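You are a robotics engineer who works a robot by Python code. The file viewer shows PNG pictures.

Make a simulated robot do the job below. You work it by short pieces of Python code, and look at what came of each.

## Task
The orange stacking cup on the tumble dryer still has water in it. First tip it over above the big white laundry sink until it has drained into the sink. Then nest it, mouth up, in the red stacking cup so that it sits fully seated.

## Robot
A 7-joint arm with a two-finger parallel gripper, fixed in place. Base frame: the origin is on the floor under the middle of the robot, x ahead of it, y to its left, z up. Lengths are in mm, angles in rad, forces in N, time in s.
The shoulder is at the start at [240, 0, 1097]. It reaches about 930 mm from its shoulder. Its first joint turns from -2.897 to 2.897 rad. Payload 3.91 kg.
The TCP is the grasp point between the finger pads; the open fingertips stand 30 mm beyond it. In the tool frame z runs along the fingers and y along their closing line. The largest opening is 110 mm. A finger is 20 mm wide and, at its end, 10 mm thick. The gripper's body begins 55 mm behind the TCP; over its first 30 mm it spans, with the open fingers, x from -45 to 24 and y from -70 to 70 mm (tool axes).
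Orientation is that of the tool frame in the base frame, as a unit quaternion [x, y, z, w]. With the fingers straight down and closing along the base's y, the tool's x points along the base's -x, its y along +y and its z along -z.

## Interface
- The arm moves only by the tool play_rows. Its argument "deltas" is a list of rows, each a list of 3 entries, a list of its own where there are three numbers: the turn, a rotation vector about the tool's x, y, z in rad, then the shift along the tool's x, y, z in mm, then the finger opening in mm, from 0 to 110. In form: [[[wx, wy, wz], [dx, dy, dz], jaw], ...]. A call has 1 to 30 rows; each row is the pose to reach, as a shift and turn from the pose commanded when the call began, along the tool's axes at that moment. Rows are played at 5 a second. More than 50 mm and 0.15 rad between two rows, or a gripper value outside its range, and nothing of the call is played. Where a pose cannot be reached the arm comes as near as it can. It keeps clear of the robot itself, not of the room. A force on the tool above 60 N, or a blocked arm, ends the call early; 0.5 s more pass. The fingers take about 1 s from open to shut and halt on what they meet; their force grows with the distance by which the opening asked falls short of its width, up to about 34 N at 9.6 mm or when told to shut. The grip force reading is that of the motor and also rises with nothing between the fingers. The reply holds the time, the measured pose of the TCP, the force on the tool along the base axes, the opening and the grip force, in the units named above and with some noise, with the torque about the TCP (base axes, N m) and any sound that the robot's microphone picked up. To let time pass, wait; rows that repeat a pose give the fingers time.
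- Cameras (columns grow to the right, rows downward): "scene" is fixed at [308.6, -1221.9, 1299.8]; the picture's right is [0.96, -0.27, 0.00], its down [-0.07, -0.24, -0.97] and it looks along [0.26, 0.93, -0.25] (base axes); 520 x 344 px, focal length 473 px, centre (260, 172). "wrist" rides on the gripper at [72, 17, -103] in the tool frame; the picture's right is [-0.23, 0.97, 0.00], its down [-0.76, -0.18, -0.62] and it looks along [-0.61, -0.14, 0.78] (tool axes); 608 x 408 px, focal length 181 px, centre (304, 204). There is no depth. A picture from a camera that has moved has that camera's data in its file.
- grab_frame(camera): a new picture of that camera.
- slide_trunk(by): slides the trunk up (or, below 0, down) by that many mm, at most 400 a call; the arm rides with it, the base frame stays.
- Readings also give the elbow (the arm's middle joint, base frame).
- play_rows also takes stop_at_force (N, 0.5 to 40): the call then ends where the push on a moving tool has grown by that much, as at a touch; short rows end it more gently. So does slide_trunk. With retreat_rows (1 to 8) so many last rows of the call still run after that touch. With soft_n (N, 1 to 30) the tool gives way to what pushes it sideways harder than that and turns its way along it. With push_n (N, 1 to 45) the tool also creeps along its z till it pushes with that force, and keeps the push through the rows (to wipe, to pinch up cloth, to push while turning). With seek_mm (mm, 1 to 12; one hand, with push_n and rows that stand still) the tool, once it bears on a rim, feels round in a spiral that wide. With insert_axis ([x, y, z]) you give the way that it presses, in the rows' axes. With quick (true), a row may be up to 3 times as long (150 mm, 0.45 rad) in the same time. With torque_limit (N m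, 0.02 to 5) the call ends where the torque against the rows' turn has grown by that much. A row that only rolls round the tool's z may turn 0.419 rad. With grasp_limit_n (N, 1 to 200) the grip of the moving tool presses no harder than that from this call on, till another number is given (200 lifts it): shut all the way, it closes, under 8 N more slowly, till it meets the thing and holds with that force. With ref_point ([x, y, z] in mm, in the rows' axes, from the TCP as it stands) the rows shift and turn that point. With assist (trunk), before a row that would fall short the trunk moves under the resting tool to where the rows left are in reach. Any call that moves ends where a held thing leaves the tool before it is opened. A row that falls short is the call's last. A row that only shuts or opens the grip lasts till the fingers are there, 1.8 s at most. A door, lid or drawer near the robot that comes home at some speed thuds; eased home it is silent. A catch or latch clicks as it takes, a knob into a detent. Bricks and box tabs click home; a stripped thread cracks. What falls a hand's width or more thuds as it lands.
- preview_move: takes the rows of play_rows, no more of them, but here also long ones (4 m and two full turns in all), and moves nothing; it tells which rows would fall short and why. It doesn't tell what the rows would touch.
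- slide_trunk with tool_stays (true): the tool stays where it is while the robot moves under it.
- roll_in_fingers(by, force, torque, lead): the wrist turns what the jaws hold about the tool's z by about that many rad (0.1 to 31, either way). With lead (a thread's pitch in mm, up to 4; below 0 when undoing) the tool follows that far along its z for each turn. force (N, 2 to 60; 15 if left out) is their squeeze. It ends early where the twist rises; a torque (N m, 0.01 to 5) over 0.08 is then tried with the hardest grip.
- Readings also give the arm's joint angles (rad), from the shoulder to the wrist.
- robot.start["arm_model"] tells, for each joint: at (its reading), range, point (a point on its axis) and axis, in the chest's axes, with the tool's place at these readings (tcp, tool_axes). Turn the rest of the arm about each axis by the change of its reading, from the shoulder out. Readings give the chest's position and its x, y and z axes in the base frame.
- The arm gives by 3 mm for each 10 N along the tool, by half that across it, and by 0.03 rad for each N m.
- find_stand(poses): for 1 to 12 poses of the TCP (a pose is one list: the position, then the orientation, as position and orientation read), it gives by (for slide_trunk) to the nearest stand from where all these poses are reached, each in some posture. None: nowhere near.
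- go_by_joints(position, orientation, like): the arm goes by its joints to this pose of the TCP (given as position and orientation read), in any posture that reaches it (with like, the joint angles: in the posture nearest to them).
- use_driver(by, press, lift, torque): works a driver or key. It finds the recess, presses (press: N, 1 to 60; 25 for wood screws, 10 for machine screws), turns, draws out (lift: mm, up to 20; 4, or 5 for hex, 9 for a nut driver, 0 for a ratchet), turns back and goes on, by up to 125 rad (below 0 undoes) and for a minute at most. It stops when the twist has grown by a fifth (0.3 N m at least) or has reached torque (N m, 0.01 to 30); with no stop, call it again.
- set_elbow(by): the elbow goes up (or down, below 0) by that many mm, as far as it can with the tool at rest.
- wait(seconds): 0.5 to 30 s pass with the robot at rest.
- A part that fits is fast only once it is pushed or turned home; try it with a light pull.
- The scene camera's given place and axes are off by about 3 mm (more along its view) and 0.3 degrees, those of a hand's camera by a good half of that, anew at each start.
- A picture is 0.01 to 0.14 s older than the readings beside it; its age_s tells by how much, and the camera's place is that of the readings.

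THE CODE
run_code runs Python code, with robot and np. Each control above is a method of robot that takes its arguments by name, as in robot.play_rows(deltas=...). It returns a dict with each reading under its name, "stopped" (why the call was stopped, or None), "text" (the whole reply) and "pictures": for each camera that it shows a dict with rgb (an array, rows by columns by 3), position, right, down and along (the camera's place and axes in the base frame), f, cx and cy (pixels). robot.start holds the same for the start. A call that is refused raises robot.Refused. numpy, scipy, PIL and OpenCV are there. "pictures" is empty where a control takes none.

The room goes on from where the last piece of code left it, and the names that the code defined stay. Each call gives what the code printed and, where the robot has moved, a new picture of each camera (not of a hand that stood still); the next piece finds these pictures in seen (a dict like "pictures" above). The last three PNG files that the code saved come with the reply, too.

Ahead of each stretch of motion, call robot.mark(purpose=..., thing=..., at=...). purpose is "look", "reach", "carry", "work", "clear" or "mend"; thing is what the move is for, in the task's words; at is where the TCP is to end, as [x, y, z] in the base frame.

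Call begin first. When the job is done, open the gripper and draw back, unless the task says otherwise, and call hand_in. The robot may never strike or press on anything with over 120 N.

Request:
begin()

```text
The code runs in /workdir/runs/start0.
time: 0.0
position: [566.2, -352.3, 1110.3]
orientation: [0.001, 1.0, 0.0, 0.0]
wrist_force: [-0.8, 0.5, 0.2]
wrist_torque: [0.01, 0.01, 0.03]
finger_gap: 110.0
grasp_force: 0.1
joint angles: [-0.072, 1.841, 1.236, 1.703, 1.244, 1.852, 1.417]
elbow: [586.1, -9.7, 1204.6]
trunk travel left (down, up): [-612.0, 71.0]
chest position: [140.4, -0.9, 1097.1]
chest axes: [[1.0, -0.0004, 0.0], [0.0004, 1.0, 0.0], [0.0, 0.0, 1.0]]
at 0 s; pictures: scene, wrist
```

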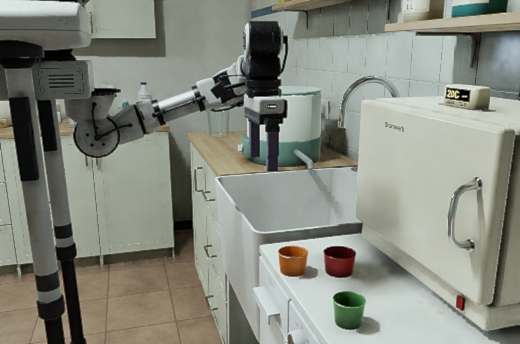

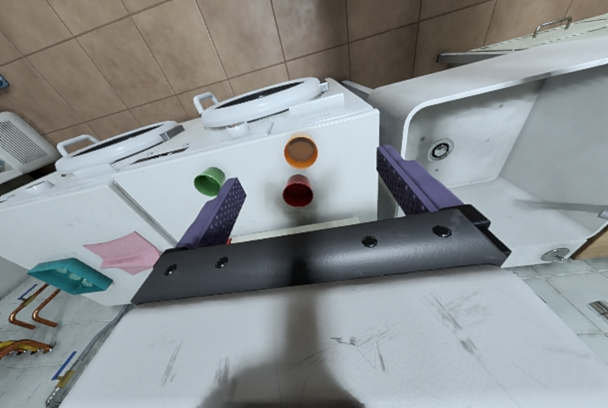

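```python
from PIL import Image
import cv2
print(robot.start.keys())
print(robot.start['arm_model'])
P=robot.start['pictures']
for k,p in P.items():
    print(k,{a:b for a,b in p.items() if a!='rgb'})
def up(p,box,s,name):
    im=Image.fromarray(np.asarray(p['rgb']).astype(np.uint8)).crop(box)
    im=im.resize((im.width*s,im.height*s),Image.BICUBIC); im.save(name)
up(P['scene'],(0,0,520,344),3,'a.png')
up(P['scene'],(260,230,390,340),8,'b.png')
up(P['wrist'],(180,110,340,230),7,'c.png')
```

```text
dict_keys(['stopped', 'text', 'time', 'position', 'orientation', 'wrist_force', 'wrist_torque', 'finger_gap', 'grasp_force', 'joint angles', 'elbow', 'trunk travel left (down, up)', 'chest position', 'chest axes', 'pictures', 'arm_model'])
{'at': [-0.07138, 1.84202, 1.23657, 1.70344, 1.24459, 1.85214, 1.41738], 'range': [[-2.86234, 2.86234], [-1.15192, 2.16421], [-2.56563, 2.56563], [0.03491, 2.56563], [-2.86234, 2.86234], [-2.00713, 2.00713], [-3.00197, 3.00197]], 'point': [[100.0, 0.0, 100.0], [100.0, 0.0, 0.0], [203.8, 7.4, 28.9], [445.2, -8.7, 107.6], [461.8, -120.1, 150.5], [425.8, -352.5, 218.5], [425.7, -352.5, 148.5]], 'axis': [[0.0, 0.0, -1.0], [0.0713, -0.9975, 0.0], [0.961, 0.0687, 0.2679], [0.2759, -0.3092, -0.9101], [-0.1472, -0.9493, 0.2779], [0.9882, -0.1534, -0.0005], [-0.0005, -0.0002, -1.0]], 'slides': [False, False, False, False, False, False, False], 'tcp': [425.6, -352.5, 13.5], 'tool_axes': [[-1.0, 0.0005, 0.0005], [0.0005, 1.0, -0.0002], [-0.0005, -0.0002, -1.0]]}
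scene {'position': array([  308.6, -1221.9,  1299.8]), 'right': array([ 0.9619, -0.2734,  0.    ]), 'down': array([-0.0687, -0.2416, -0.9679]), 'along': array([ 0.2647,  0.9311, -0.2512]), 'f': 472.6, 'cx': 260.0, 'cy': 172.0, 'age_s': 0.043}
wrist {'position': array([ 493.2, -336.1, 1213.4]), 'right': array([ 2.282e-01,  9.736e-01, -2.000e-04]), 'down': array([ 0.7622, -0.1786,  0.6223]), 'along': array([ 0.6059, -0.1421, -0.7828]), 'f': 181.1, 'cx': 304.0, 'cy': 204.0, 'age_s': 0.029}
at 0 s; pictures: a.png, b.png, c.png
```

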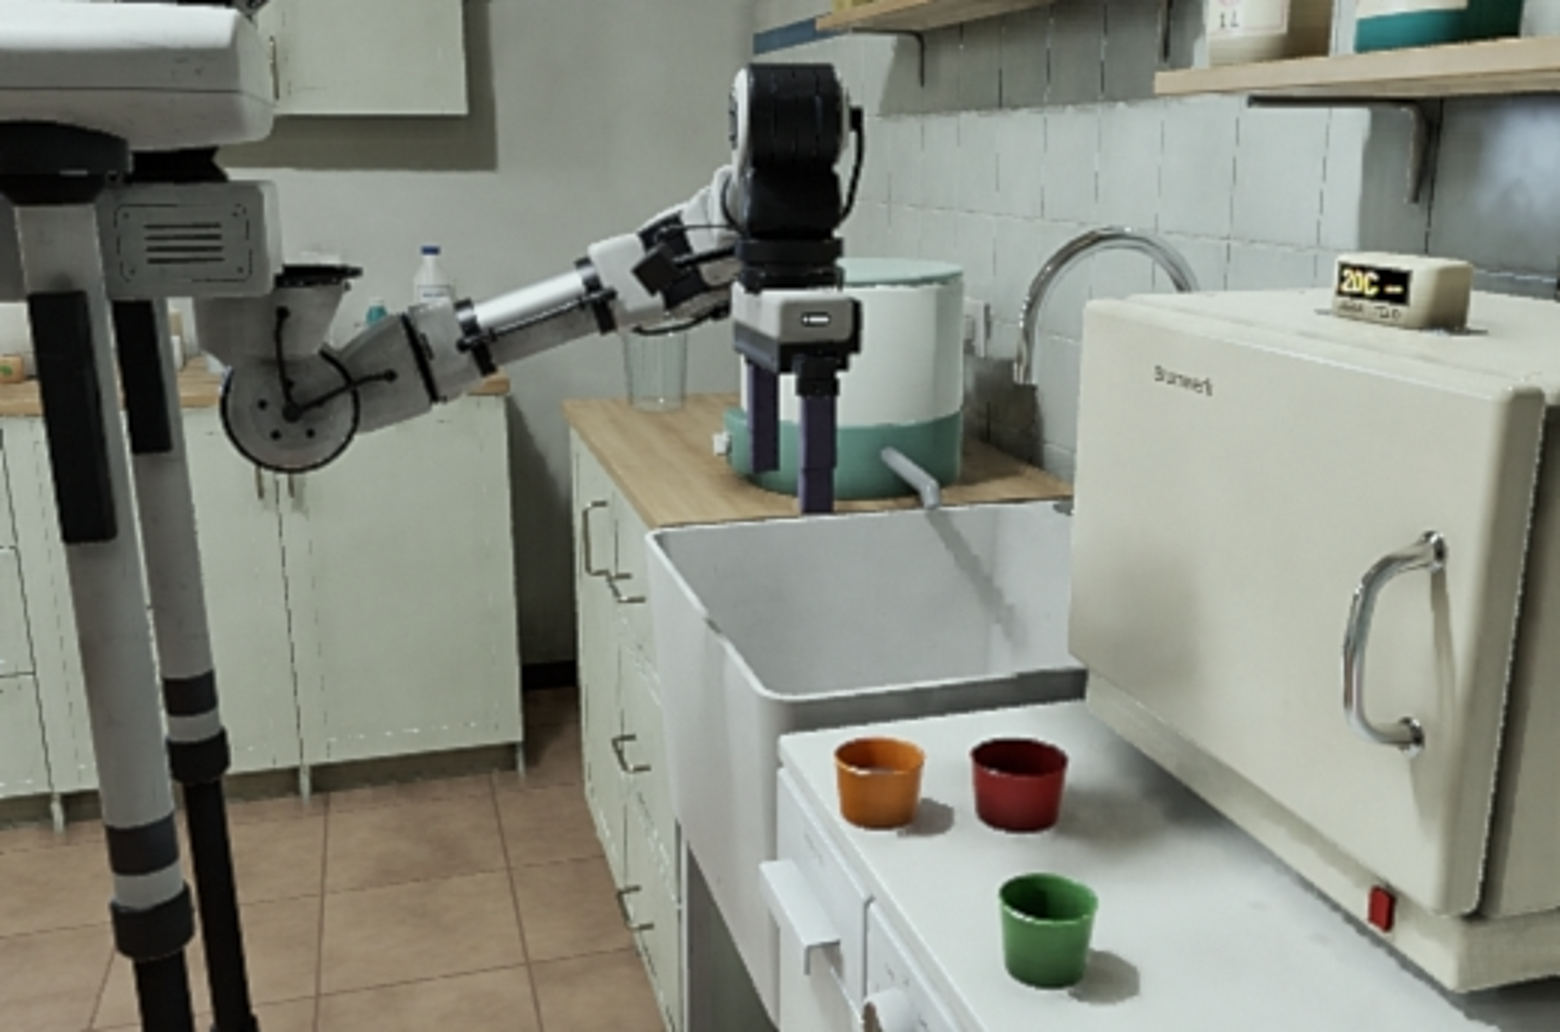

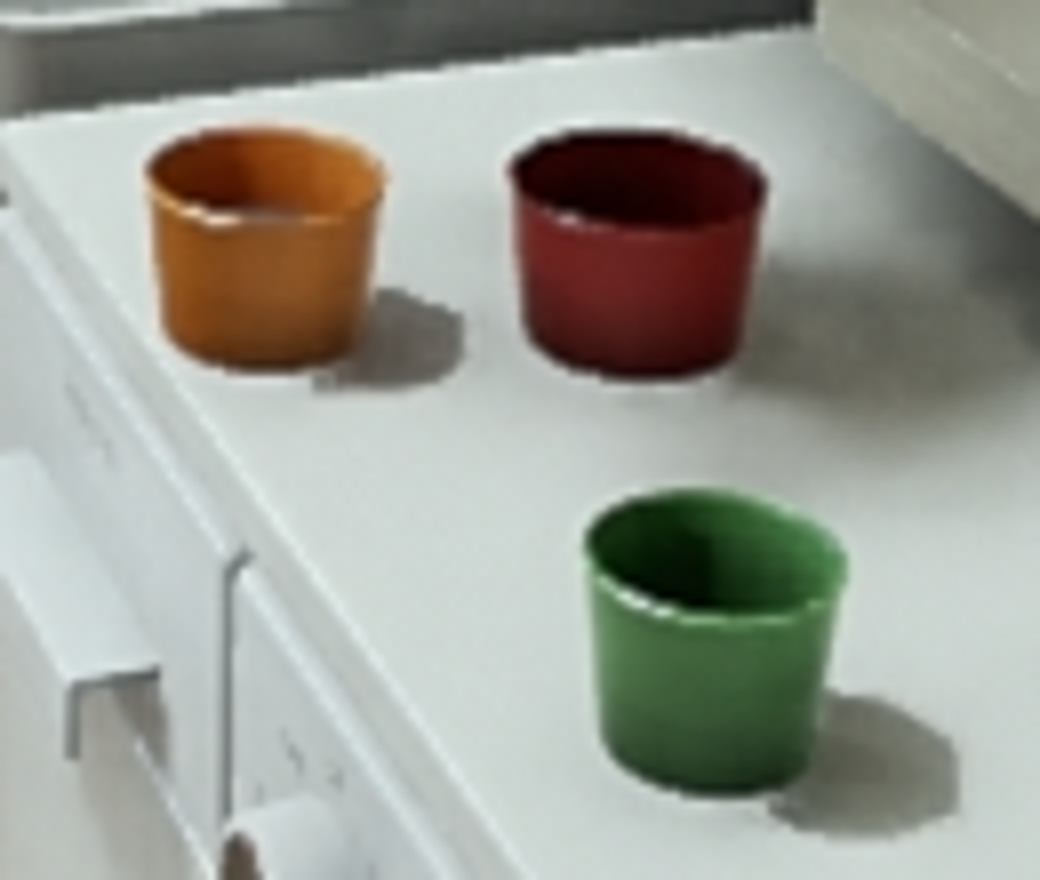

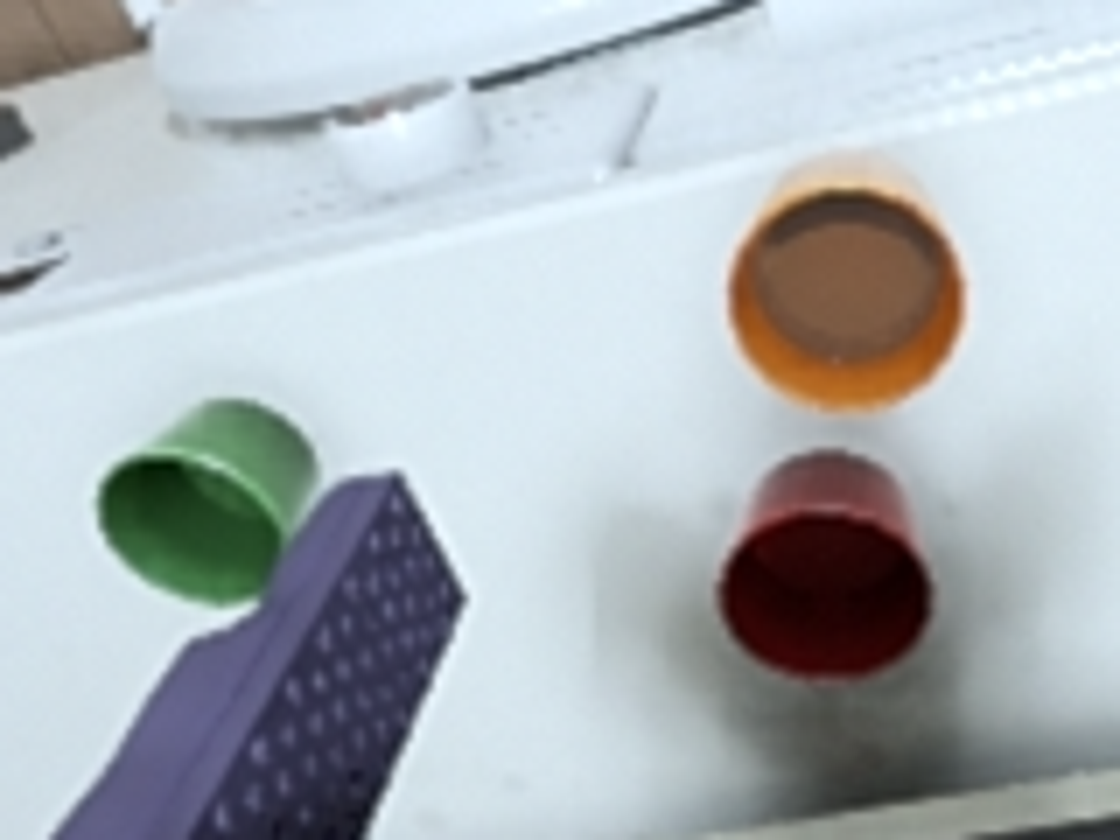

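```python
from scipy.spatial.transform import Rotation as Rot
from scipy.optimize import least_squares
def avg(cam,n=6):
    fr=[robot.grab_frame(camera=cam) for _ in range(n)]
    ps=[f['pictures'][cam] for f in fr]
    p=dict(ps[-1]); p['rgb']=np.mean([np.asarray(q['rgb'],float) for q in ps],0)
    for k in ['position','right','down','along']:
        p[k]=np.mean([q[k] for q in ps],0)
    return p
S0=avg('scene');W0=avg('wrist')
def ray(p,u,v):
    d=np.array(p['along'])+(u-p['cx'])/p['f']*np.array(p['right'])+(v-p['cy'])/p['f']*np.array(p['down'])
    return np.array(p['position']),d/np.linalg.norm(d)
def proj(p,X):
    X=np.asarray(X,float)-p['position']
    z=X@p['along']
    return np.stack([p['cx']+p['f']*(X@p['right'])/z,p['cy']+p['f']*(X@p['down'])/z],-1)
def tri(*obs):
    A=np.zeros((3,3));b=np.zeros(3);R=[]
    for p,u,v in obs:
        o,d=ray(p,u,v);M=np.eye(3)-np.outer(d,d);A+=M;b+=M@o;R.append((o,M))
    X=np.linalg.solve(A,b)
    return X.round(1),[round(np.linalg.norm(M@(X-o)),1) for o,M in R]
def onz(p,u,v,z):
    o,d=ray(p,u,v);return (o+d*(z-o[2])/d[2]).round(1)
print('orange',tri((S0,260+266/8,230+175/8),(W0,180+847/7,110+298/7)))
print('red',tri((S0,260+638/8,230+179/8),(W0,180+826/7,110+596/7)))
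print('green',tri((S0,260+717/8,230+554/8),(W0,180+193/7,110+527/7)))
up(W0,(304,20,608,300),5,'a.png')
up(S0,(200,140,380,280),8,'b.png')
up(W0,(0,0,608,408),2,'c.png')
```

```text
orange (array([ 621.4, -371.8,  894.9]), [np.float64(0.2), np.float64(0.2)])
red (array([ 712.7, -400.9,  895.3]), [np.float64(0.0), np.float64(0.0)])
green (array([ 646.7, -578.1,  894.7]), [np.float64(0.8), np.float64(0.8)])
at 0 s; pictures: a.png, b.png, c.png
```

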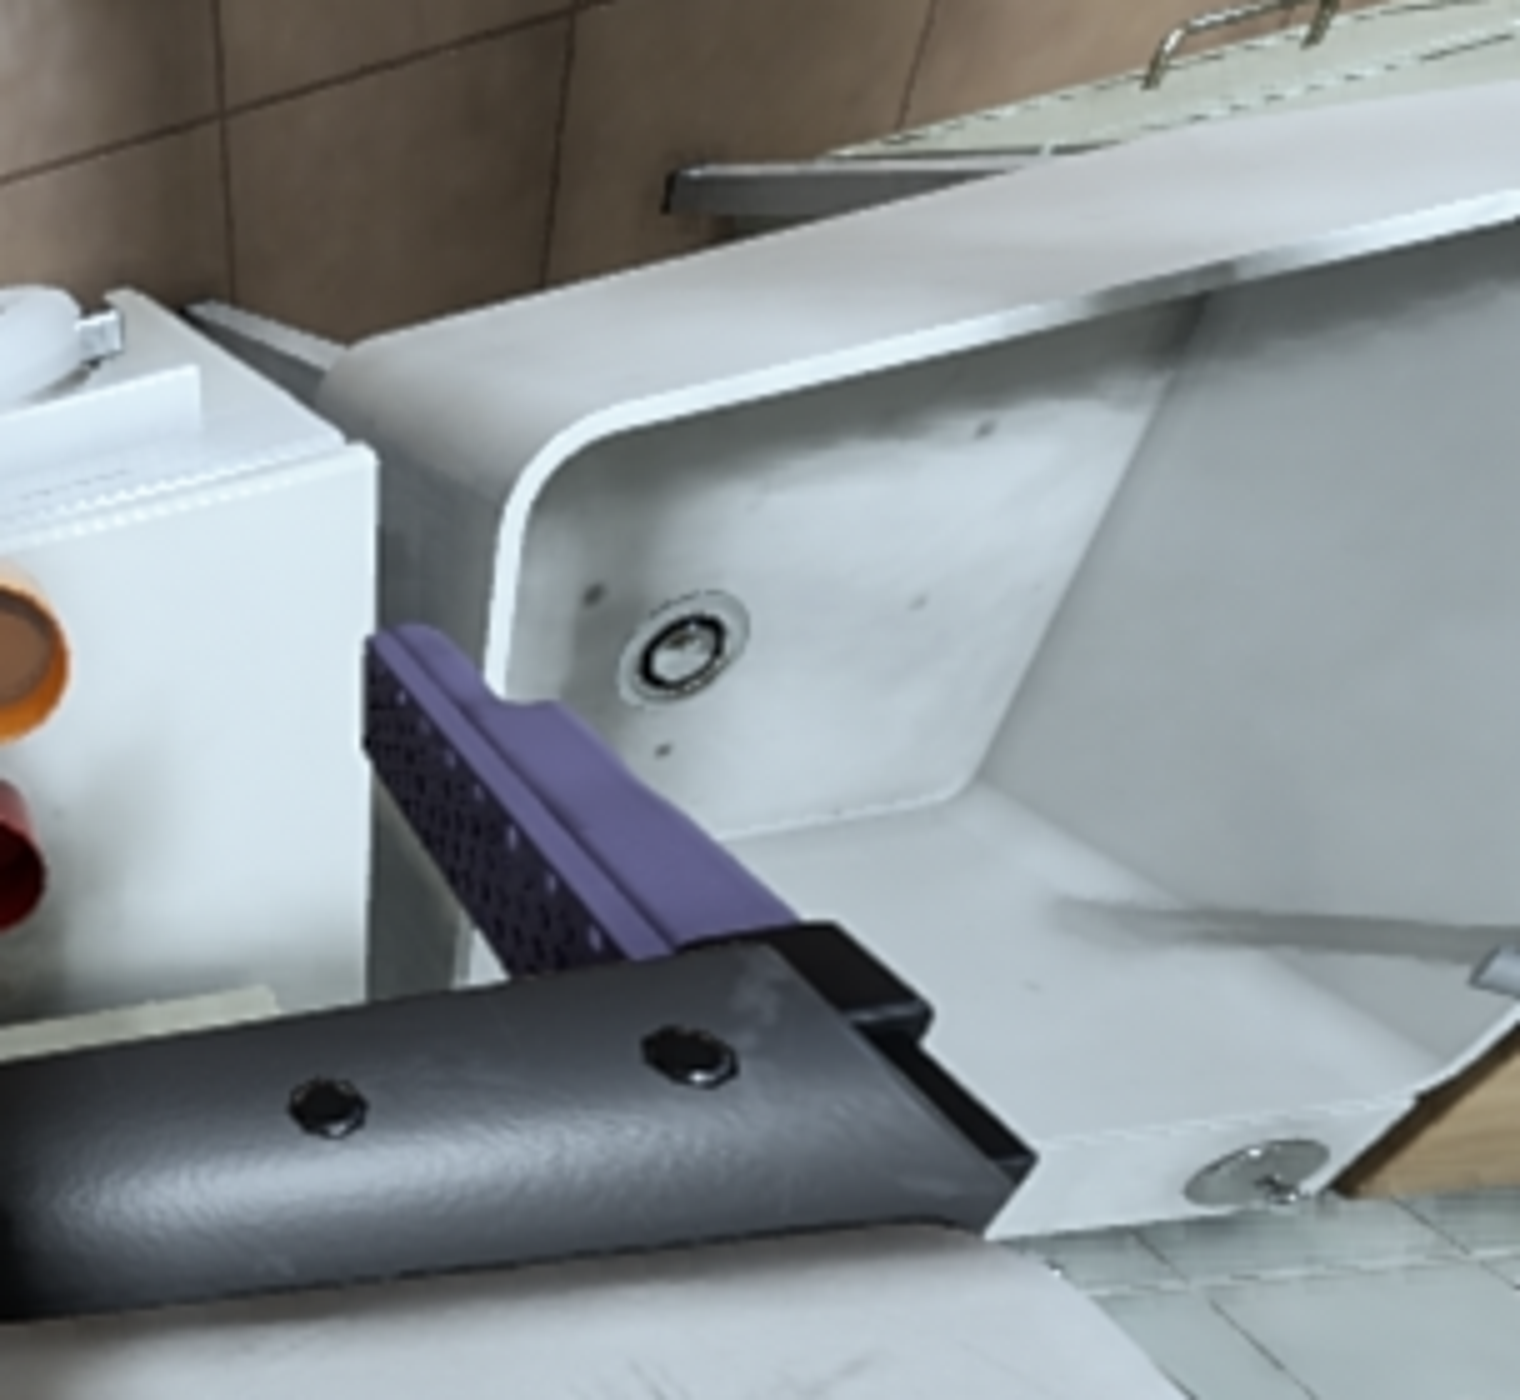

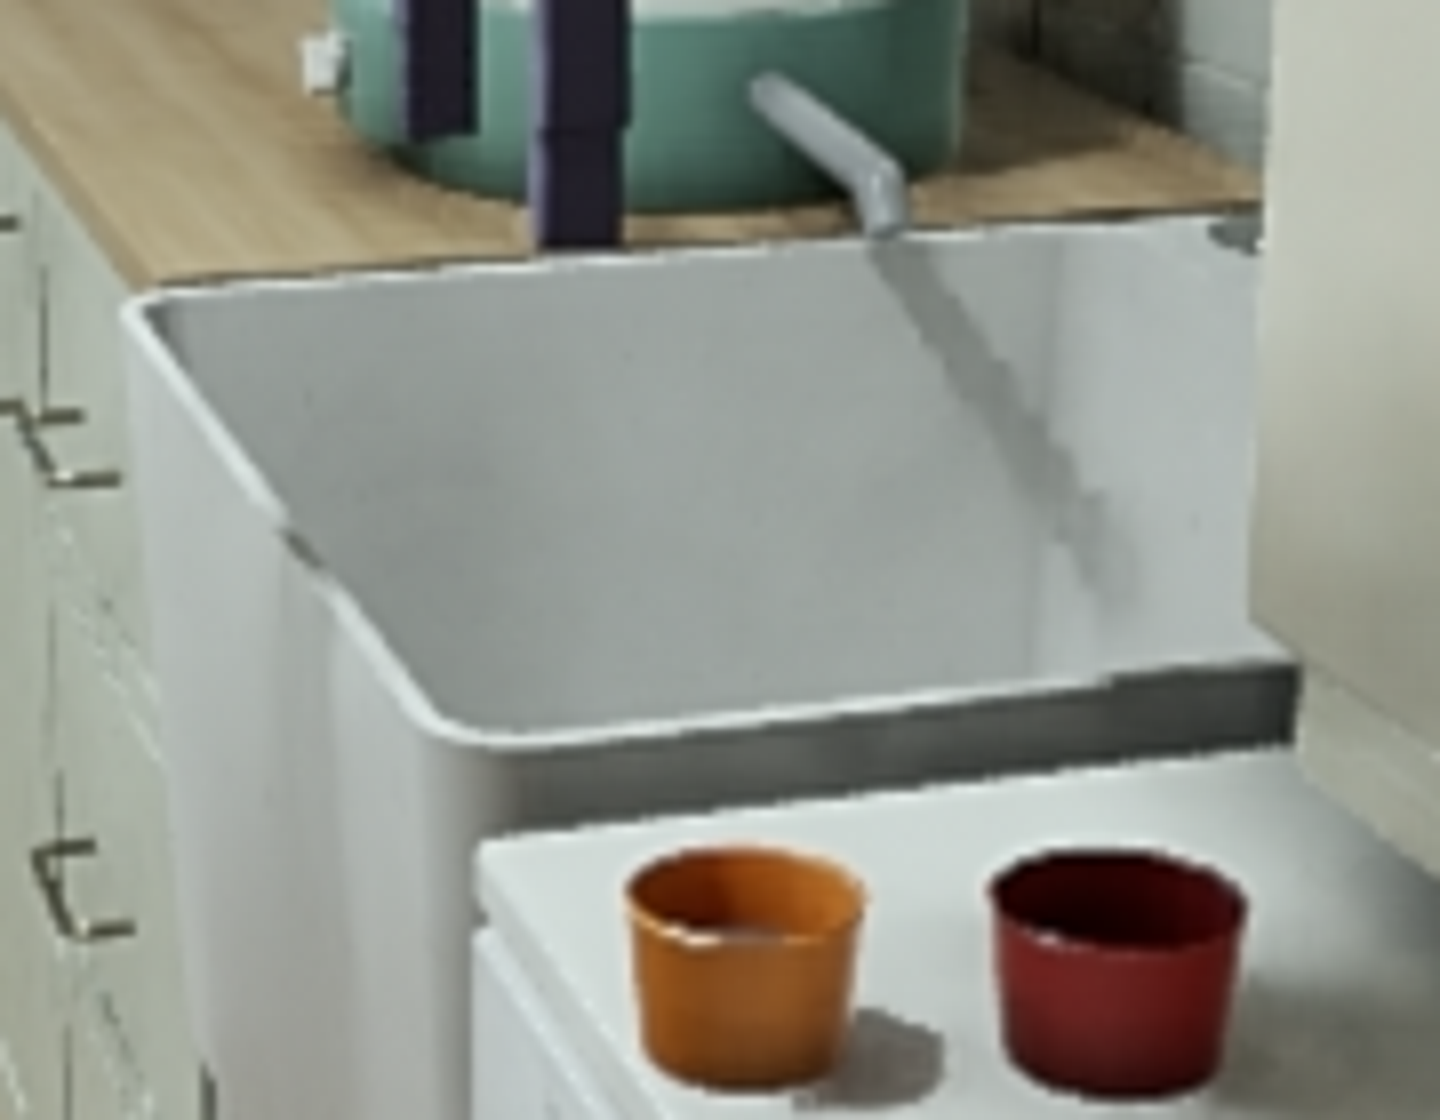

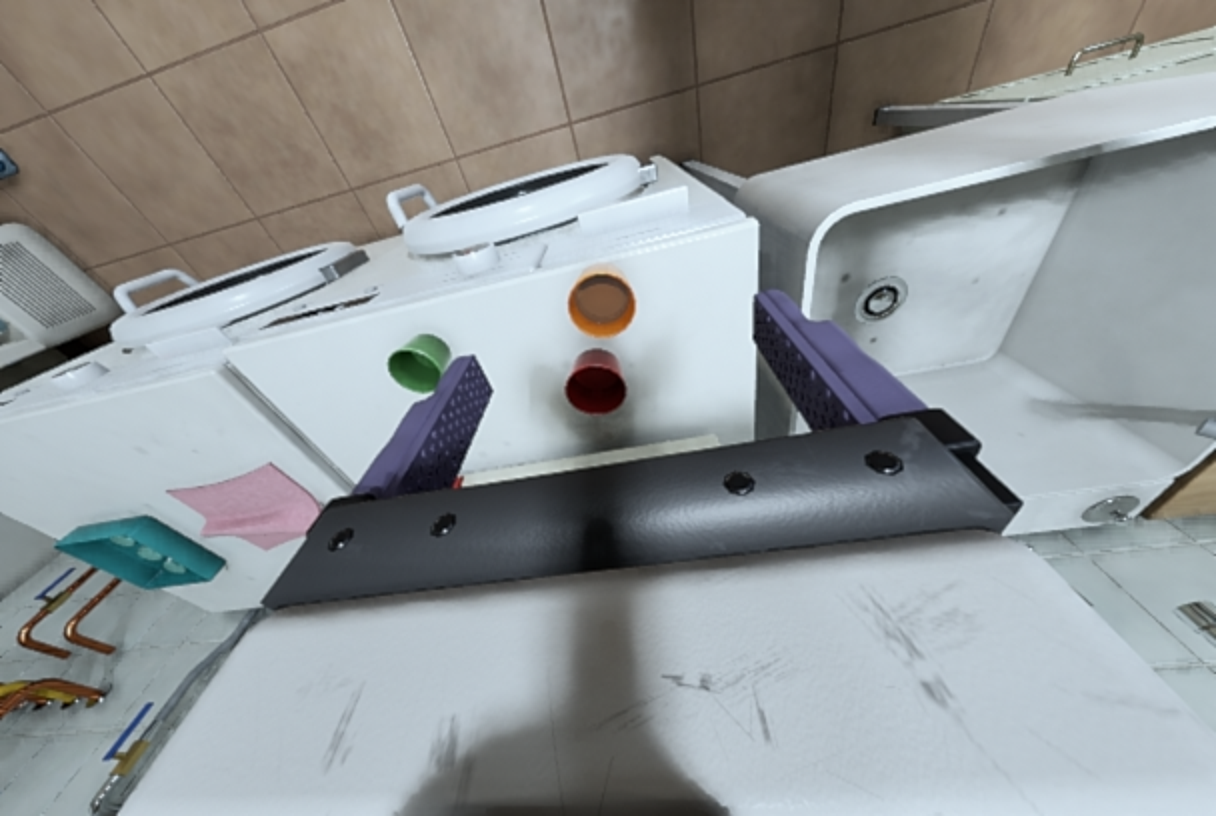

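```python
from PIL import ImageDraw
print('dryer corner',tri((S0,200+480/8,140+845/8),(W0,304+376/5,20+457/5)))
print('sink corner',tri((S0,200+452/8,140+733/8),(W0,304+555/5,20+448/5)))
for z in (870,880,890):
  print(z,[onz(S0,200+u/8,140+v/8,z) for u,v in [(135,305),(452,733),(1100,680),(1060,225),(1290,662)]])
  print(z,[onz(W0,304+u/5,20+v/5,z) for u,v in [(1500,205),(650,410),(497,650),(1040,1140),(1420,1090)]])
print('oven base',[onz(S0,u/3,v/3,850) for u,v in [(1088,705),(1455,990)]])
def circ(c,r,z,n=72):
    t=np.linspace(0,2*np.pi,n+1);return np.stack([c[0]+r*np.cos(t),c[1]+r*np.sin(t),np.full_like(t,z)],1)
def over(p,box,s,curves,name):
    im=Image.fromarray(np.clip(p['rgb'],0,255).astype(np.uint8)).crop(box)
    im=im.resize((im.width*s,im.height*s),Image.BICUBIC);d=ImageDraw.Draw(im)
    for c in curves:
        q=(proj(p,c)-box[:2])*s
        d.line([tuple(x) for x in q],fill=(0,255,255),width=1)
    im.save(name)
O=(621.4,-371.8);Rd=(712.7,-400.9)
cv=[circ(O,30.5,895),circ(O,26,850),circ(Rd,33,895.5),circ(Rd,28.5,850)]
over(S0,(270,238,365,285),14,cv,'a.png')
over(W0,(275,125,330,215),12,cv,'b.png')
```

```text
dryer corner (array([ 595. , -218.9,  848.7]), [np.float64(1.2), np.float64(1.2)])
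sink corner (array([ 602.4, -162. ,  861.7]), [np.float64(1.5), np.float64(1.5)])
870 [array([595.5, 331. , 870. ]), array([ 595.2, -182.7,  870. ]), array([ 804.1, -195.4,  870. ]), array([1038. ,  352.6,  870. ]), array([ 869.4, -197.3,  870. ])]
870 [array([596.1,  98.2, 870. ]), array([ 596.3, -136.9,  870. ]), array([ 671.9, -178.1,  870. ]), array([1065.6,  170.8,  870. ]), array([1063.7,  360.3,  870. ])]
880 [array([588.8, 294.9, 880. ]), array([ 588.5, -206.9,  880. ]), array([ 792.6, -219.3,  880. ]), array([1021. ,  315.9,  880. ]), array([ 856.4, -221.2,  880. ])]
880 [array([593.1,  85.5, 880. ]), array([ 593.3, -142.7,  880. ]), array([ 666.7, -182.7,  880. ]), array([1048.9,  156.1,  880. ]), array([1047.1,  340. ,  880. ])]
890 [array([582.1, 258.7, 890. ]), array([ 581.8, -231. ,  890. ]), array([ 781. , -243.2,  890. ]), array([1004. ,  279.3,  890. ]), array([ 843.3, -245. ,  890. ])]
890 [array([590.1,  72.9, 890. ]), array([ 590.3, -148.5,  890. ]), array([ 661.5, -187.3,  890. ]), array([1032.3,  141.3,  890. ]), array([1030.4,  319.7,  890. ])]
oven base [array([ 858.1, -228.8,  850. ]), array([ 856.1, -658.3,  850. ])]
at 0 s; pictures: a.png, b.png
```

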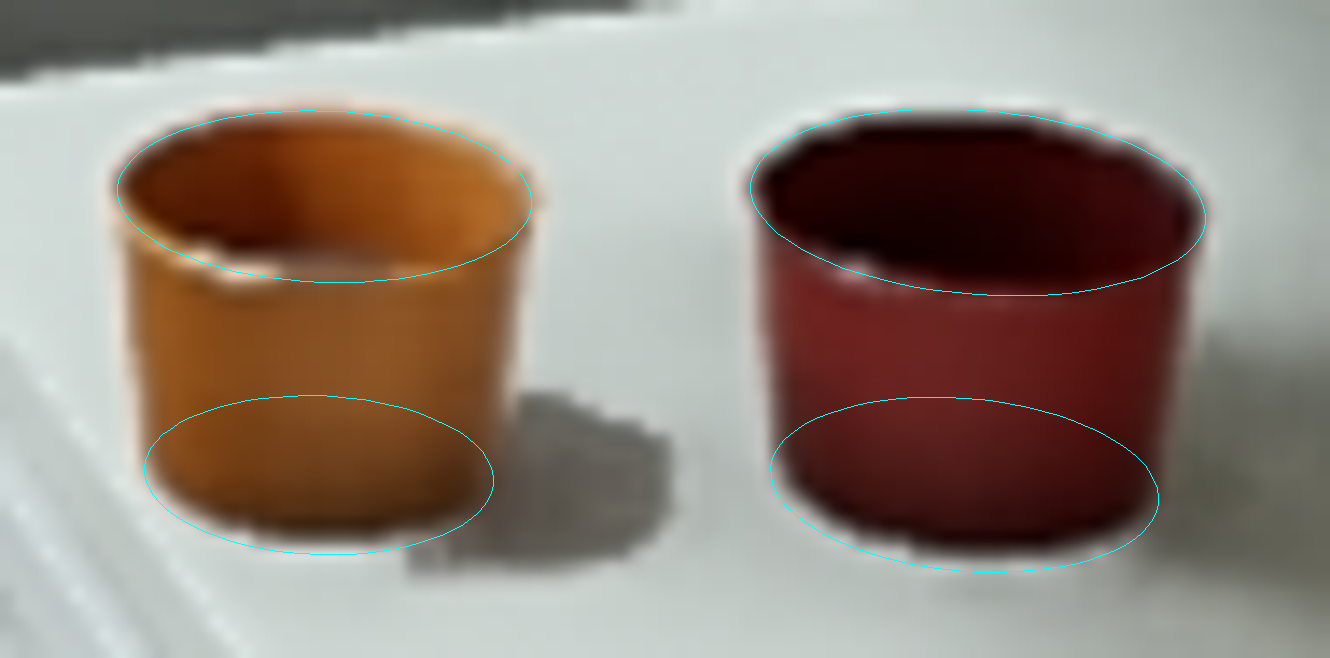

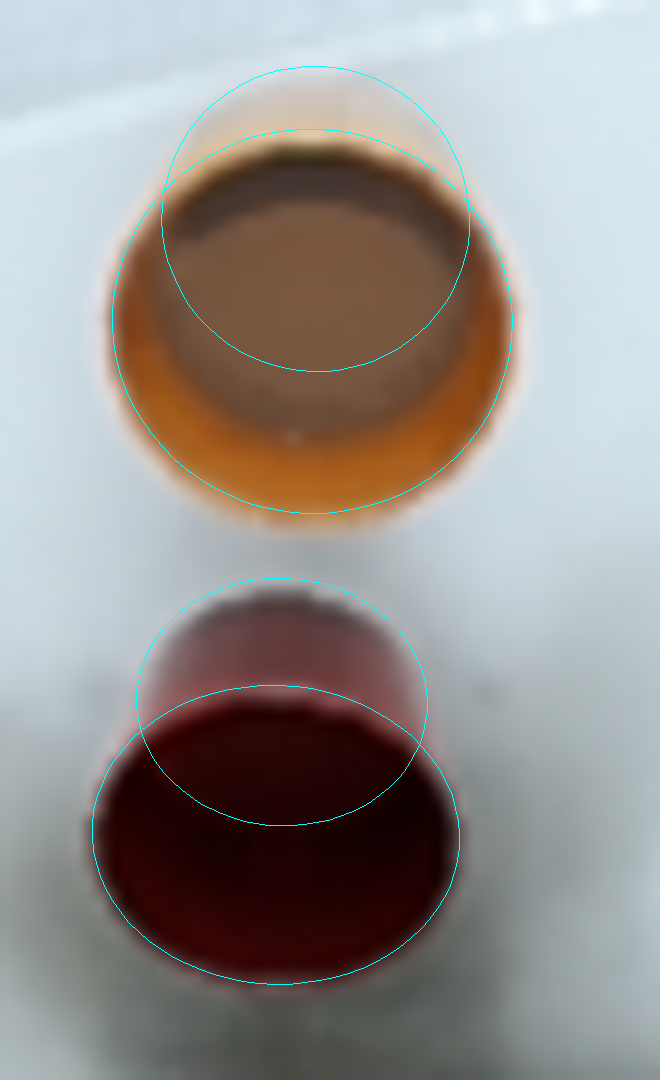

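```python
print('tap',tri((S0,341,127),(W0,591,304)))
print('hose',tri((S0,200+885/8,140+228/8),(W0,304+1480/5,20+970/5)))
AM=robot.start['arm_model'];CH=np.array(robot.start['chest position'])
def fk(q):
    R=np.eye(3);t=np.zeros(3);pts=[];axs=[]
    for i in range(7):
        p=R@np.array(AM['point'][i])+t;a=R@np.array(AM['axis'][i]);a/=np.linalg.norm(a)
        pts.append(p+CH);axs.append(a)
        Ri=Rot.from_rotvec(a*(q[i]-AM['at'][i])).as_matrix()
        R=Ri@R;t=Ri@(t-p)+p
    return R@np.array(AM['tcp'])+t+CH,R@np.array(AM['tool_axes']).T,np.array(pts),np.array(axs)
def ik(q,p,R):
    q=np.array(q,float)
    for _ in range(40):
        p0,R0,pts,axs=fk(q)
        e=np.r_[(p-p0)/300,Rot.from_matrix(R@R0.T).as_rotvec()]
        if np.linalg.norm(e)<1e-4:break
        J=np.vstack([np.cross(axs,p0-pts).T/300,axs.T])
        q+=J.T@np.linalg.solve(J@J.T+1e-4*np.eye(6),e)
    return q
def Rx(a):return Rot.from_euler('x',a,degrees=True).as_matrix()
def Rz(a):return Rot.from_euler('z',a,degrees=True).as_matrix()
Rdown=np.diag([-1.,1,-1])
def Rt(yaw,tilt,sl=30):return Rz(yaw)@Rx(tilt-sl)@Rz(90)@Rdown
RC=np.array([0,0,20.])
def pose(c,yaw,tilt):
    R=Rt(yaw,tilt);return np.array(c,float)-R@RC,R
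def rel(p0,R0,p,R,jaw):
    return [Rot.from_matrix(R0.T@R).as_rotvec().tolist(),(R0.T@(p-p0)).tolist(),float(jaw)]
p0=np.array(robot.start['position']);R0=Rot.from_quat(robot.start['orientation']).as_matrix()
for yg,yp in [(0,0),(0,-25)]:
    keys=[pose([622,-372,950],yg,0),pose([622,-372,895],yg,0),pose([630,-360,980],yg,0),pose([740,-60,980],yp,0),pose([760,20,965],yp,30),pose([770,60,960],yp,60),pose([775,80,960],yp,90),pose([780,90,965],yp,125),pose([770,60,960],yp,60),pose([740,-60,980],yp,0),pose([713,-401,970],yg,0),pose([713,-401,910],yg,0)]
    q=np.array(AM['at']);pp,RR=p0,R0
    for p,R in keys:
        w=Rot.from_matrix(R@RR.T).as_rotvec()
        for s in np.linspace(0,1,15)[1:]:
            q=ik(q,pp+(p-pp)*s,Rot.from_rotvec(w*s).as_matrix()@RR)
        pp,RR=p,R;f=fk(q)
        print(q.round(2),f[2][3].round(),f[2][5].round())
    print(robot.preview_move(deltas=[rel(p0,R0,p,R,80) for p,R in keys])['text'])
```

```text
tap (array([ 933. ,   76.6, 1073.1]), [np.float64(1.0), np.float64(1.0)])
hose (array([914. , 259.6, 901.6]), [np.float64(2.5), np.float64(2.5)])
[-0.37  1.55  1.43  1.95  1.54  1.19 -0.01] [ 589.   97. 1094.] [ 622. -259. 1145.]
[-0.38  1.48  1.53  1.96  1.64  1.12  0.  ] [ 586.  100. 1065.] [ 622. -259. 1090.]
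[-0.39  1.58  1.37  1.93  1.48  1.23  0.03] [ 586.  105. 1107.] [ 630. -247. 1175.]
[-0.96  1.46  1.28  1.78  1.26  1.49  0.73] [ 474.  273. 1068.] [ 740.   53. 1175.]
[-0.9   1.68  1.43  1.7   1.44  1.69  0.75] [ 490.  256. 1143.] [ 760.   20. 1190.]
[-0.74  1.84  1.67  1.67  1.64  1.86  0.7 ] [ 521.  208. 1189.] [ 770.  -52. 1155.]
[-0.53  1.89  1.96  1.62  1.84  2.07  0.64] [ 556.  145. 1197.] [ 775. -115. 1073.]
[-0.29  1.83  2.33  1.49  2.07  2.31  0.65] [ 587.   77. 1167.] [ 780. -134.  945.]
[-0.74  1.84  1.67  1.67  1.64  1.86  0.7 ] [ 521.  208. 1190.] [ 770.  -52. 1155.]
[-0.96  1.46  1.28  1.78  1.26  1.49  0.73] [ 474.  273. 1068.] [ 740.   53. 1175.]
[-0.23  1.57  1.4   1.58  1.45  1.24  0.24] [ 599.   49. 1102.] [ 713. -288. 1165.]
[-0.25  1.49  1.47  1.6   1.53  1.16  0.25] [ 597.   53. 1071.] [ 713. -288. 1105.]
would fall short: row 8 (row 8: joint 3, 6 at its end (1 is at the shoulder); short by 1.0 mm and 0.157 rad; another posture of the arm reaches the last pose; with assist the robot looks for a place from which the rows are in reach)
[-0.37  1.55  1.43  1.95  1.54  1.19 -0.01] [ 589.   97. 1094.] [ 622. -259. 1145.]
[-0.38  1.48  1.53  1.96  1.64  1.12  0.  ] [ 586.  100. 1065.] [ 622. -259. 1090.]
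[-0.39  1.58  1.37  1.93  1.48  1.23  0.03] [ 586.  105. 1107.] [ 630. -247. 1175.]
[-0.84  1.46  1.26  1.59  1.17  1.7   1.17] [ 506.  243. 1069.] [ 788.   42. 1175.]
[-0.89  1.64  1.39  1.7   1.48  1.74  1.18] [ 493.  256. 1127.] [ 760.   20. 1190.]
[-0.85  1.79  1.58  1.86  1.81  1.77  1.04] [ 498.  241. 1174.] [ 723.  -42. 1155.]
[-0.71  1.88  1.86  1.95  2.14  1.92  0.84] [ 525.  198. 1198.] [ 693.  -97. 1073.]
[-0.47  1.87  2.26  1.87  2.46  2.21  0.69] [ 566.  133. 1182.] [ 685. -113.  945.]
[-0.85  1.79  1.59  1.86  1.81  1.77  1.04] [ 498.  241. 1176.] [ 723.  -42. 1155.]
[-0.84  1.46  1.26  1.59  1.17  1.7   1.17] [ 506.  243. 1070.] [ 788.   42. 1175.]
[-0.24  1.57  1.4   1.58  1.45  1.23  0.24] [ 599.   49. 1104.] [ 713. -288. 1165.]
[-0.25  1.5   1.48  1.6   1.52  1.16  0.25] [ 597.   53. 1074.] [ 713. -288. 1105.]
every row is in reach
at 0 s; pictures: scene, wrist
```

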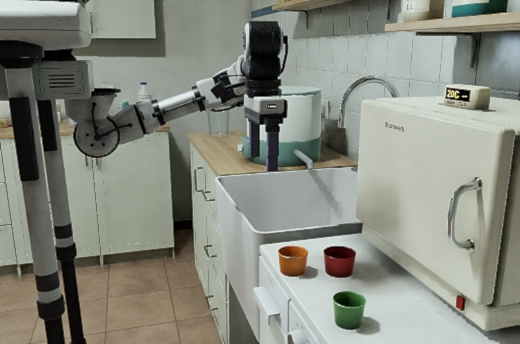

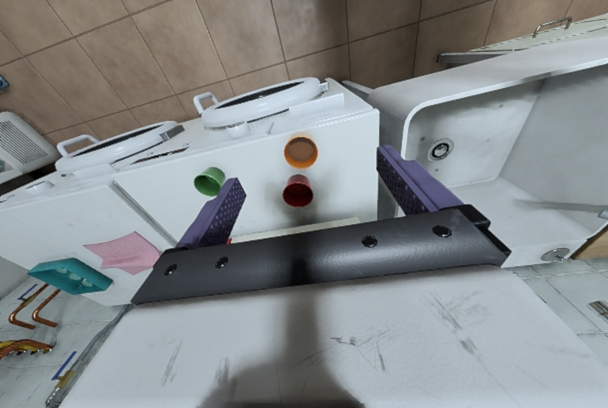

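```python
for yg,yp in [(0,-40),(0,-50),(-10,-60)]:
    keys=[pose([622,-372,950],yg,0),pose([622,-372,895],yg,0),pose([630,-360,970],yg,0),pose([730,-30,975],yp*.8,0),pose([765,20,975],yp,30),pose([785,55,980],yp,60),pose([800,75,985],yp,90),pose([810,85,985],yp,125),pose([785,55,980],yp,60),pose([730,-30,975],yp*.8,0),pose([713,-401,970],yg,0),pose([713,-401,910],yg,0)]
    q=np.array(AM['at']);pp,RR=p0,R0
    for p,R in keys:
        w=Rot.from_matrix(R@RR.T).as_rotvec()
        for s in np.linspace(0,1,15)[1:]:
            q=ik(q,pp+(p-pp)*s,Rot.from_rotvec(w*s).as_matrix()@RR)
        pp,RR=p,R;f=fk(q)
        print(q.round(2),f[2][3].round(),f[2][5].round())
    print(robot.preview_move(deltas=[rel(p0,R0,p,R,80) for p,R in keys])['text'])
```

```text
[-0.37  1.55  1.43  1.95  1.54  1.19 -0.01] [ 589.   97. 1094.] [ 622. -259. 1145.]
[-0.38  1.48  1.53  1.96  1.64  1.12  0.  ] [ 586.  100. 1065.] [ 622. -259. 1090.]
[-0.4   1.57  1.39  1.94  1.5   1.22  0.03] [ 586.  106. 1102.] [ 630. -247. 1165.]
[-0.87  1.46  1.27  1.58  1.15  1.77  1.32] [ 497.  252. 1067.] [ 790.   65. 1170.]
[-0.87  1.63  1.37  1.67  1.49  1.77  1.46] [ 497.  252. 1126.] [ 765.   20. 1200.]
[-0.9   1.76  1.51  1.89  1.87  1.72  1.31] [ 488.  253. 1169.] [ 713.  -31. 1175.]
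[-0.82  1.87  1.76  2.03  2.3   1.79  1.08] [ 502.  228. 1195.] [ 675.  -74. 1098.]
[-0.61  1.87  2.17  1.98  2.78  2.06  0.86] [ 545.  174. 1184.] [666. -87. 965.]
[-0.9   1.77  1.51  1.89  1.87  1.71  1.31] [ 488.  252. 1171.] [ 713.  -31. 1175.]
[-0.87  1.46  1.27  1.58  1.15  1.78  1.32] [ 497.  252. 1067.] [ 790.   65. 1170.]
[-0.24  1.58  1.41  1.58  1.44  1.23  0.24] [ 598.   49. 1105.] [ 713. -288. 1165.]
[-0.25  1.5   1.48  1.6   1.52  1.15  0.25] [ 597.   53. 1075.] [ 713. -288. 1105.]
every row is in reach
[-0.37  1.55  1.43  1.95  1.54  1.19 -0.01] [ 589.   97. 1094.] [ 622. -259. 1145.]
[-0.38  1.48  1.53  1.96  1.64  1.12  0.  ] [ 586.  100. 1065.] [ 622. -259. 1090.]
[-0.4   1.57  1.39  1.94  1.5   1.22  0.03] [ 586.  106. 1102.] [ 630. -247. 1165.]
[-0.83  1.47  1.27  1.52  1.15  1.84  1.45] [ 508.  241. 1070.] [ 802.   56. 1170.]
[-0.87  1.61  1.35  1.67  1.5   1.79  1.63] [ 499.  251. 1120.] [ 765.   20. 1200.]
[-0.95  1.72  1.47  1.94  1.92  1.68  1.48] [ 477.  267. 1153.] [ 699.  -17. 1175.]
[-0.93  1.8   1.7   2.12  2.43  1.7   1.23] [ 480.  259. 1173.] [ 651.  -50. 1098.]
[-0.75  1.81  2.11  2.09  3.03  1.96  0.98] [ 520.  219. 1165.] [638. -59. 965.]
[-0.95  1.72  1.47  1.94  1.92  1.67  1.48] [ 476.  267. 1155.] [ 699.  -17. 1175.]
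[-0.83  1.46  1.27  1.52  1.15  1.84  1.45] [ 508.  241. 1069.] [ 802.   56. 1170.]
[-0.24  1.58  1.4   1.58  1.44  1.23  0.24] [ 598.   49. 1105.] [ 713. -288. 1165.]
[-0.25  1.5   1.48  1.6   1.52  1.15  0.25] [ 597.   53. 1074.] [ 713. -288. 1105.]
every row is in reach
[-0.36  1.52  1.41  1.88  1.45  1.23  0.23] [ 590.   92. 1084.] [ 642. -261. 1145.]
[-0.37  1.45  1.5   1.89  1.54  1.17  0.25] [ 587.   95. 1056.] [ 642. -261. 1090.]
[-0.38  1.54  1.37  1.87  1.41  1.26  0.26] [ 588.  100. 1093.] [ 650. -249. 1165.]
[-0.79  1.47  1.27  1.48  1.15  1.91  1.58] [ 518.  230. 1073.] [ 814.   45. 1170.]
[-0.86  1.59  1.33  1.67  1.52  1.81  1.8 ] [ 500.  250. 1113.] [ 765.   20. 1200.]
[-0.99  1.65  1.42  1.98  1.96  1.64  1.67] [ 465.  281. 1132.] [ 6.880e+02 -1.000e+00  1.175e+03]
[-1.04  1.69  1.63  2.19  2.55  1.6   1.42] [ 452.  289. 1138.] [ 631.  -22. 1098.]
[-0.93  1.68  2.02  2.17  3.31  1.79  1.15] [ 480.  269. 1122.] [616. -27. 965.]
[-1.    1.66  1.42  1.98  1.96  1.64  1.66] [ 465.  281. 1133.] [ 6.880e+02 -1.000e+00  1.175e+03]
[-0.78  1.47  1.27  1.48  1.16  1.91  1.58] [ 518.  229. 1071.] [ 814.   45. 1170.]
[-0.21  1.55  1.37  1.5   1.38  1.3   0.47] [ 600.   39. 1096.] [ 733. -290. 1165.]
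[-0.22  1.47  1.44  1.52  1.44  1.23  0.49] [ 598.   43. 1065.] [ 733. -290. 1105.]
every row is in reach
at 0 s; pictures: scene, wrist
```

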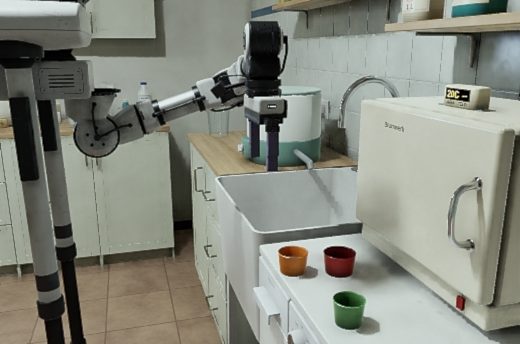

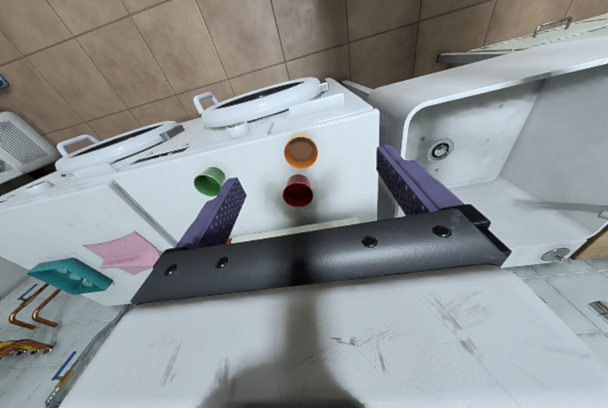

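```python
SL=35;RC=np.array([1.5,0,20.])
def pose(c,yaw,tilt):
    R=Rt(yaw,tilt,SL);return np.array(c,float)-R@RC,R
def meas(n=6):
    rs=[robot.grab_frame(camera='wrist') for _ in range(n)]
    if 'position' not in rs[0]: return None
    return np.mean([r['position'] for r in rs],0),Rot.from_quat([r['orientation'] for r in rs]).mean().as_matrix()
m=meas();print(m)
cmd=list(m) if m else [p0,R0]
def ss(s):return s*s*(3-2*s)
def mkrows(path):
    rows=[rel(cmd[0],cmd[1],p,R,j) for p,R,j in path]
    pr=[(cmd[0],cmd[1],0)]+list(path)
    print('rows',len(rows),'max step',round(max(np.linalg.norm(a[0]-b[0]) for a,b in zip(pr,pr[1:])),1),round(max(Rot.from_matrix(a[1].T@b[1]).magnitude() for a,b in zip(pr,pr[1:])),3))
    return rows
def play(path,**kw):
    r=robot.play_rows(deltas=mkrows(path),**kw)
    if r['stopped'] is None: cmd[0],cmd[1]=path[-1][0],path[-1][1]
    else: cmd[0],cmd[1]=np.array(r['position']),Rot.from_quat(r['orientation']).as_matrix()
    print(r['text']);print('aim',path[-1][0].round(1),Rot.from_matrix(path[-1][1]).as_quat().round(3))
    return r
def line(p,R,j0,j1,n):
    w=Rot.from_matrix(R@cmd[1].T).as_rotvec()
    return [(cmd[0]+(p-cmd[0])*s,Rot.from_rotvec(w*s).as_matrix()@cmd[1],j0+(j1-j0)*s) for s in ss(np.arange(1,n+1)/n)]
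pg,Rg=pose([622.3,-371.8,895],0,0)
robot.mark(purpose='reach',thing='orange stacking cup',at=pg.tolist())
r=play(line(pg+[0,0,45],Rg,110,82,18))
```

```text
None
rows 18 max step 13.7 0.138
time: 4.0
position: [622.0, -358.8, 954.6]
orientation: [0.674, -0.674, 0.214, 0.215]
wrist_force: [-0.3, -0.5, 0.4]
wrist_torque: [-0.01, 0.03, -0.01]
finger_gap: 83.1
grasp_force: 0.0
joint angles: [-0.426, 1.525, 1.471, 1.986, 1.562, 1.063, 0.014]
elbow: [580.3, 115.9, 1083.7]
joints allow a turn about the tool's z of: [2.967, -2.967]
trunk travel left (down, up): [-612.0, 71.0]
chest position: [140.5, -0.7, 1097.3]
chest axes: [[1.0, 0.0, -0.0001], [0.0, 1.0, -0.0001], [0.0001, 0.0001, 1.0]]
aim [ 622.3 -359.1  955.5] [-0.674  0.674 -0.213 -0.213]
at 4 s; pictures: scene, wrist
```

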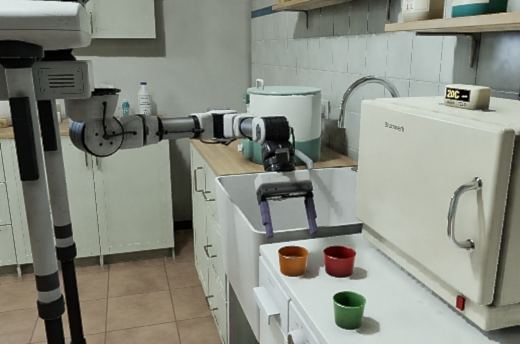

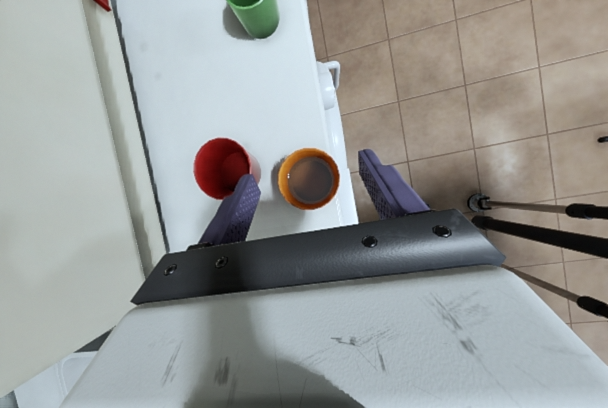

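```python
S1=avg('scene');W1=avg('wrist');r1=r
def cur(r):return np.array(r['position']),Rot.from_quat(r['orientation']).as_matrix()
def fingers(r):
    p,R=cur(r);g=r['finger_gap']/2
    return [np.array([[-10,s*g,-20],[-10,s*g,30],[10,s*g,30],[10,s*g,-20]])@R.T+p for s in(-1,1)]
O=(622.3,-371.8)
cv=[circ(O,31,895),circ(O,26,851),circ(Rd,33.3,895.3),circ(Rd,28,851)]+fingers(r)
over(W1,(180,120,420,240),6,cv,'a.png')
over(S1,(250,185,370,290),10,cv,'b.png')
print(W1['position'])
```

```text
[ 605.7 -359.8 1080.7]
at 4 s; pictures: a.png, b.png
```

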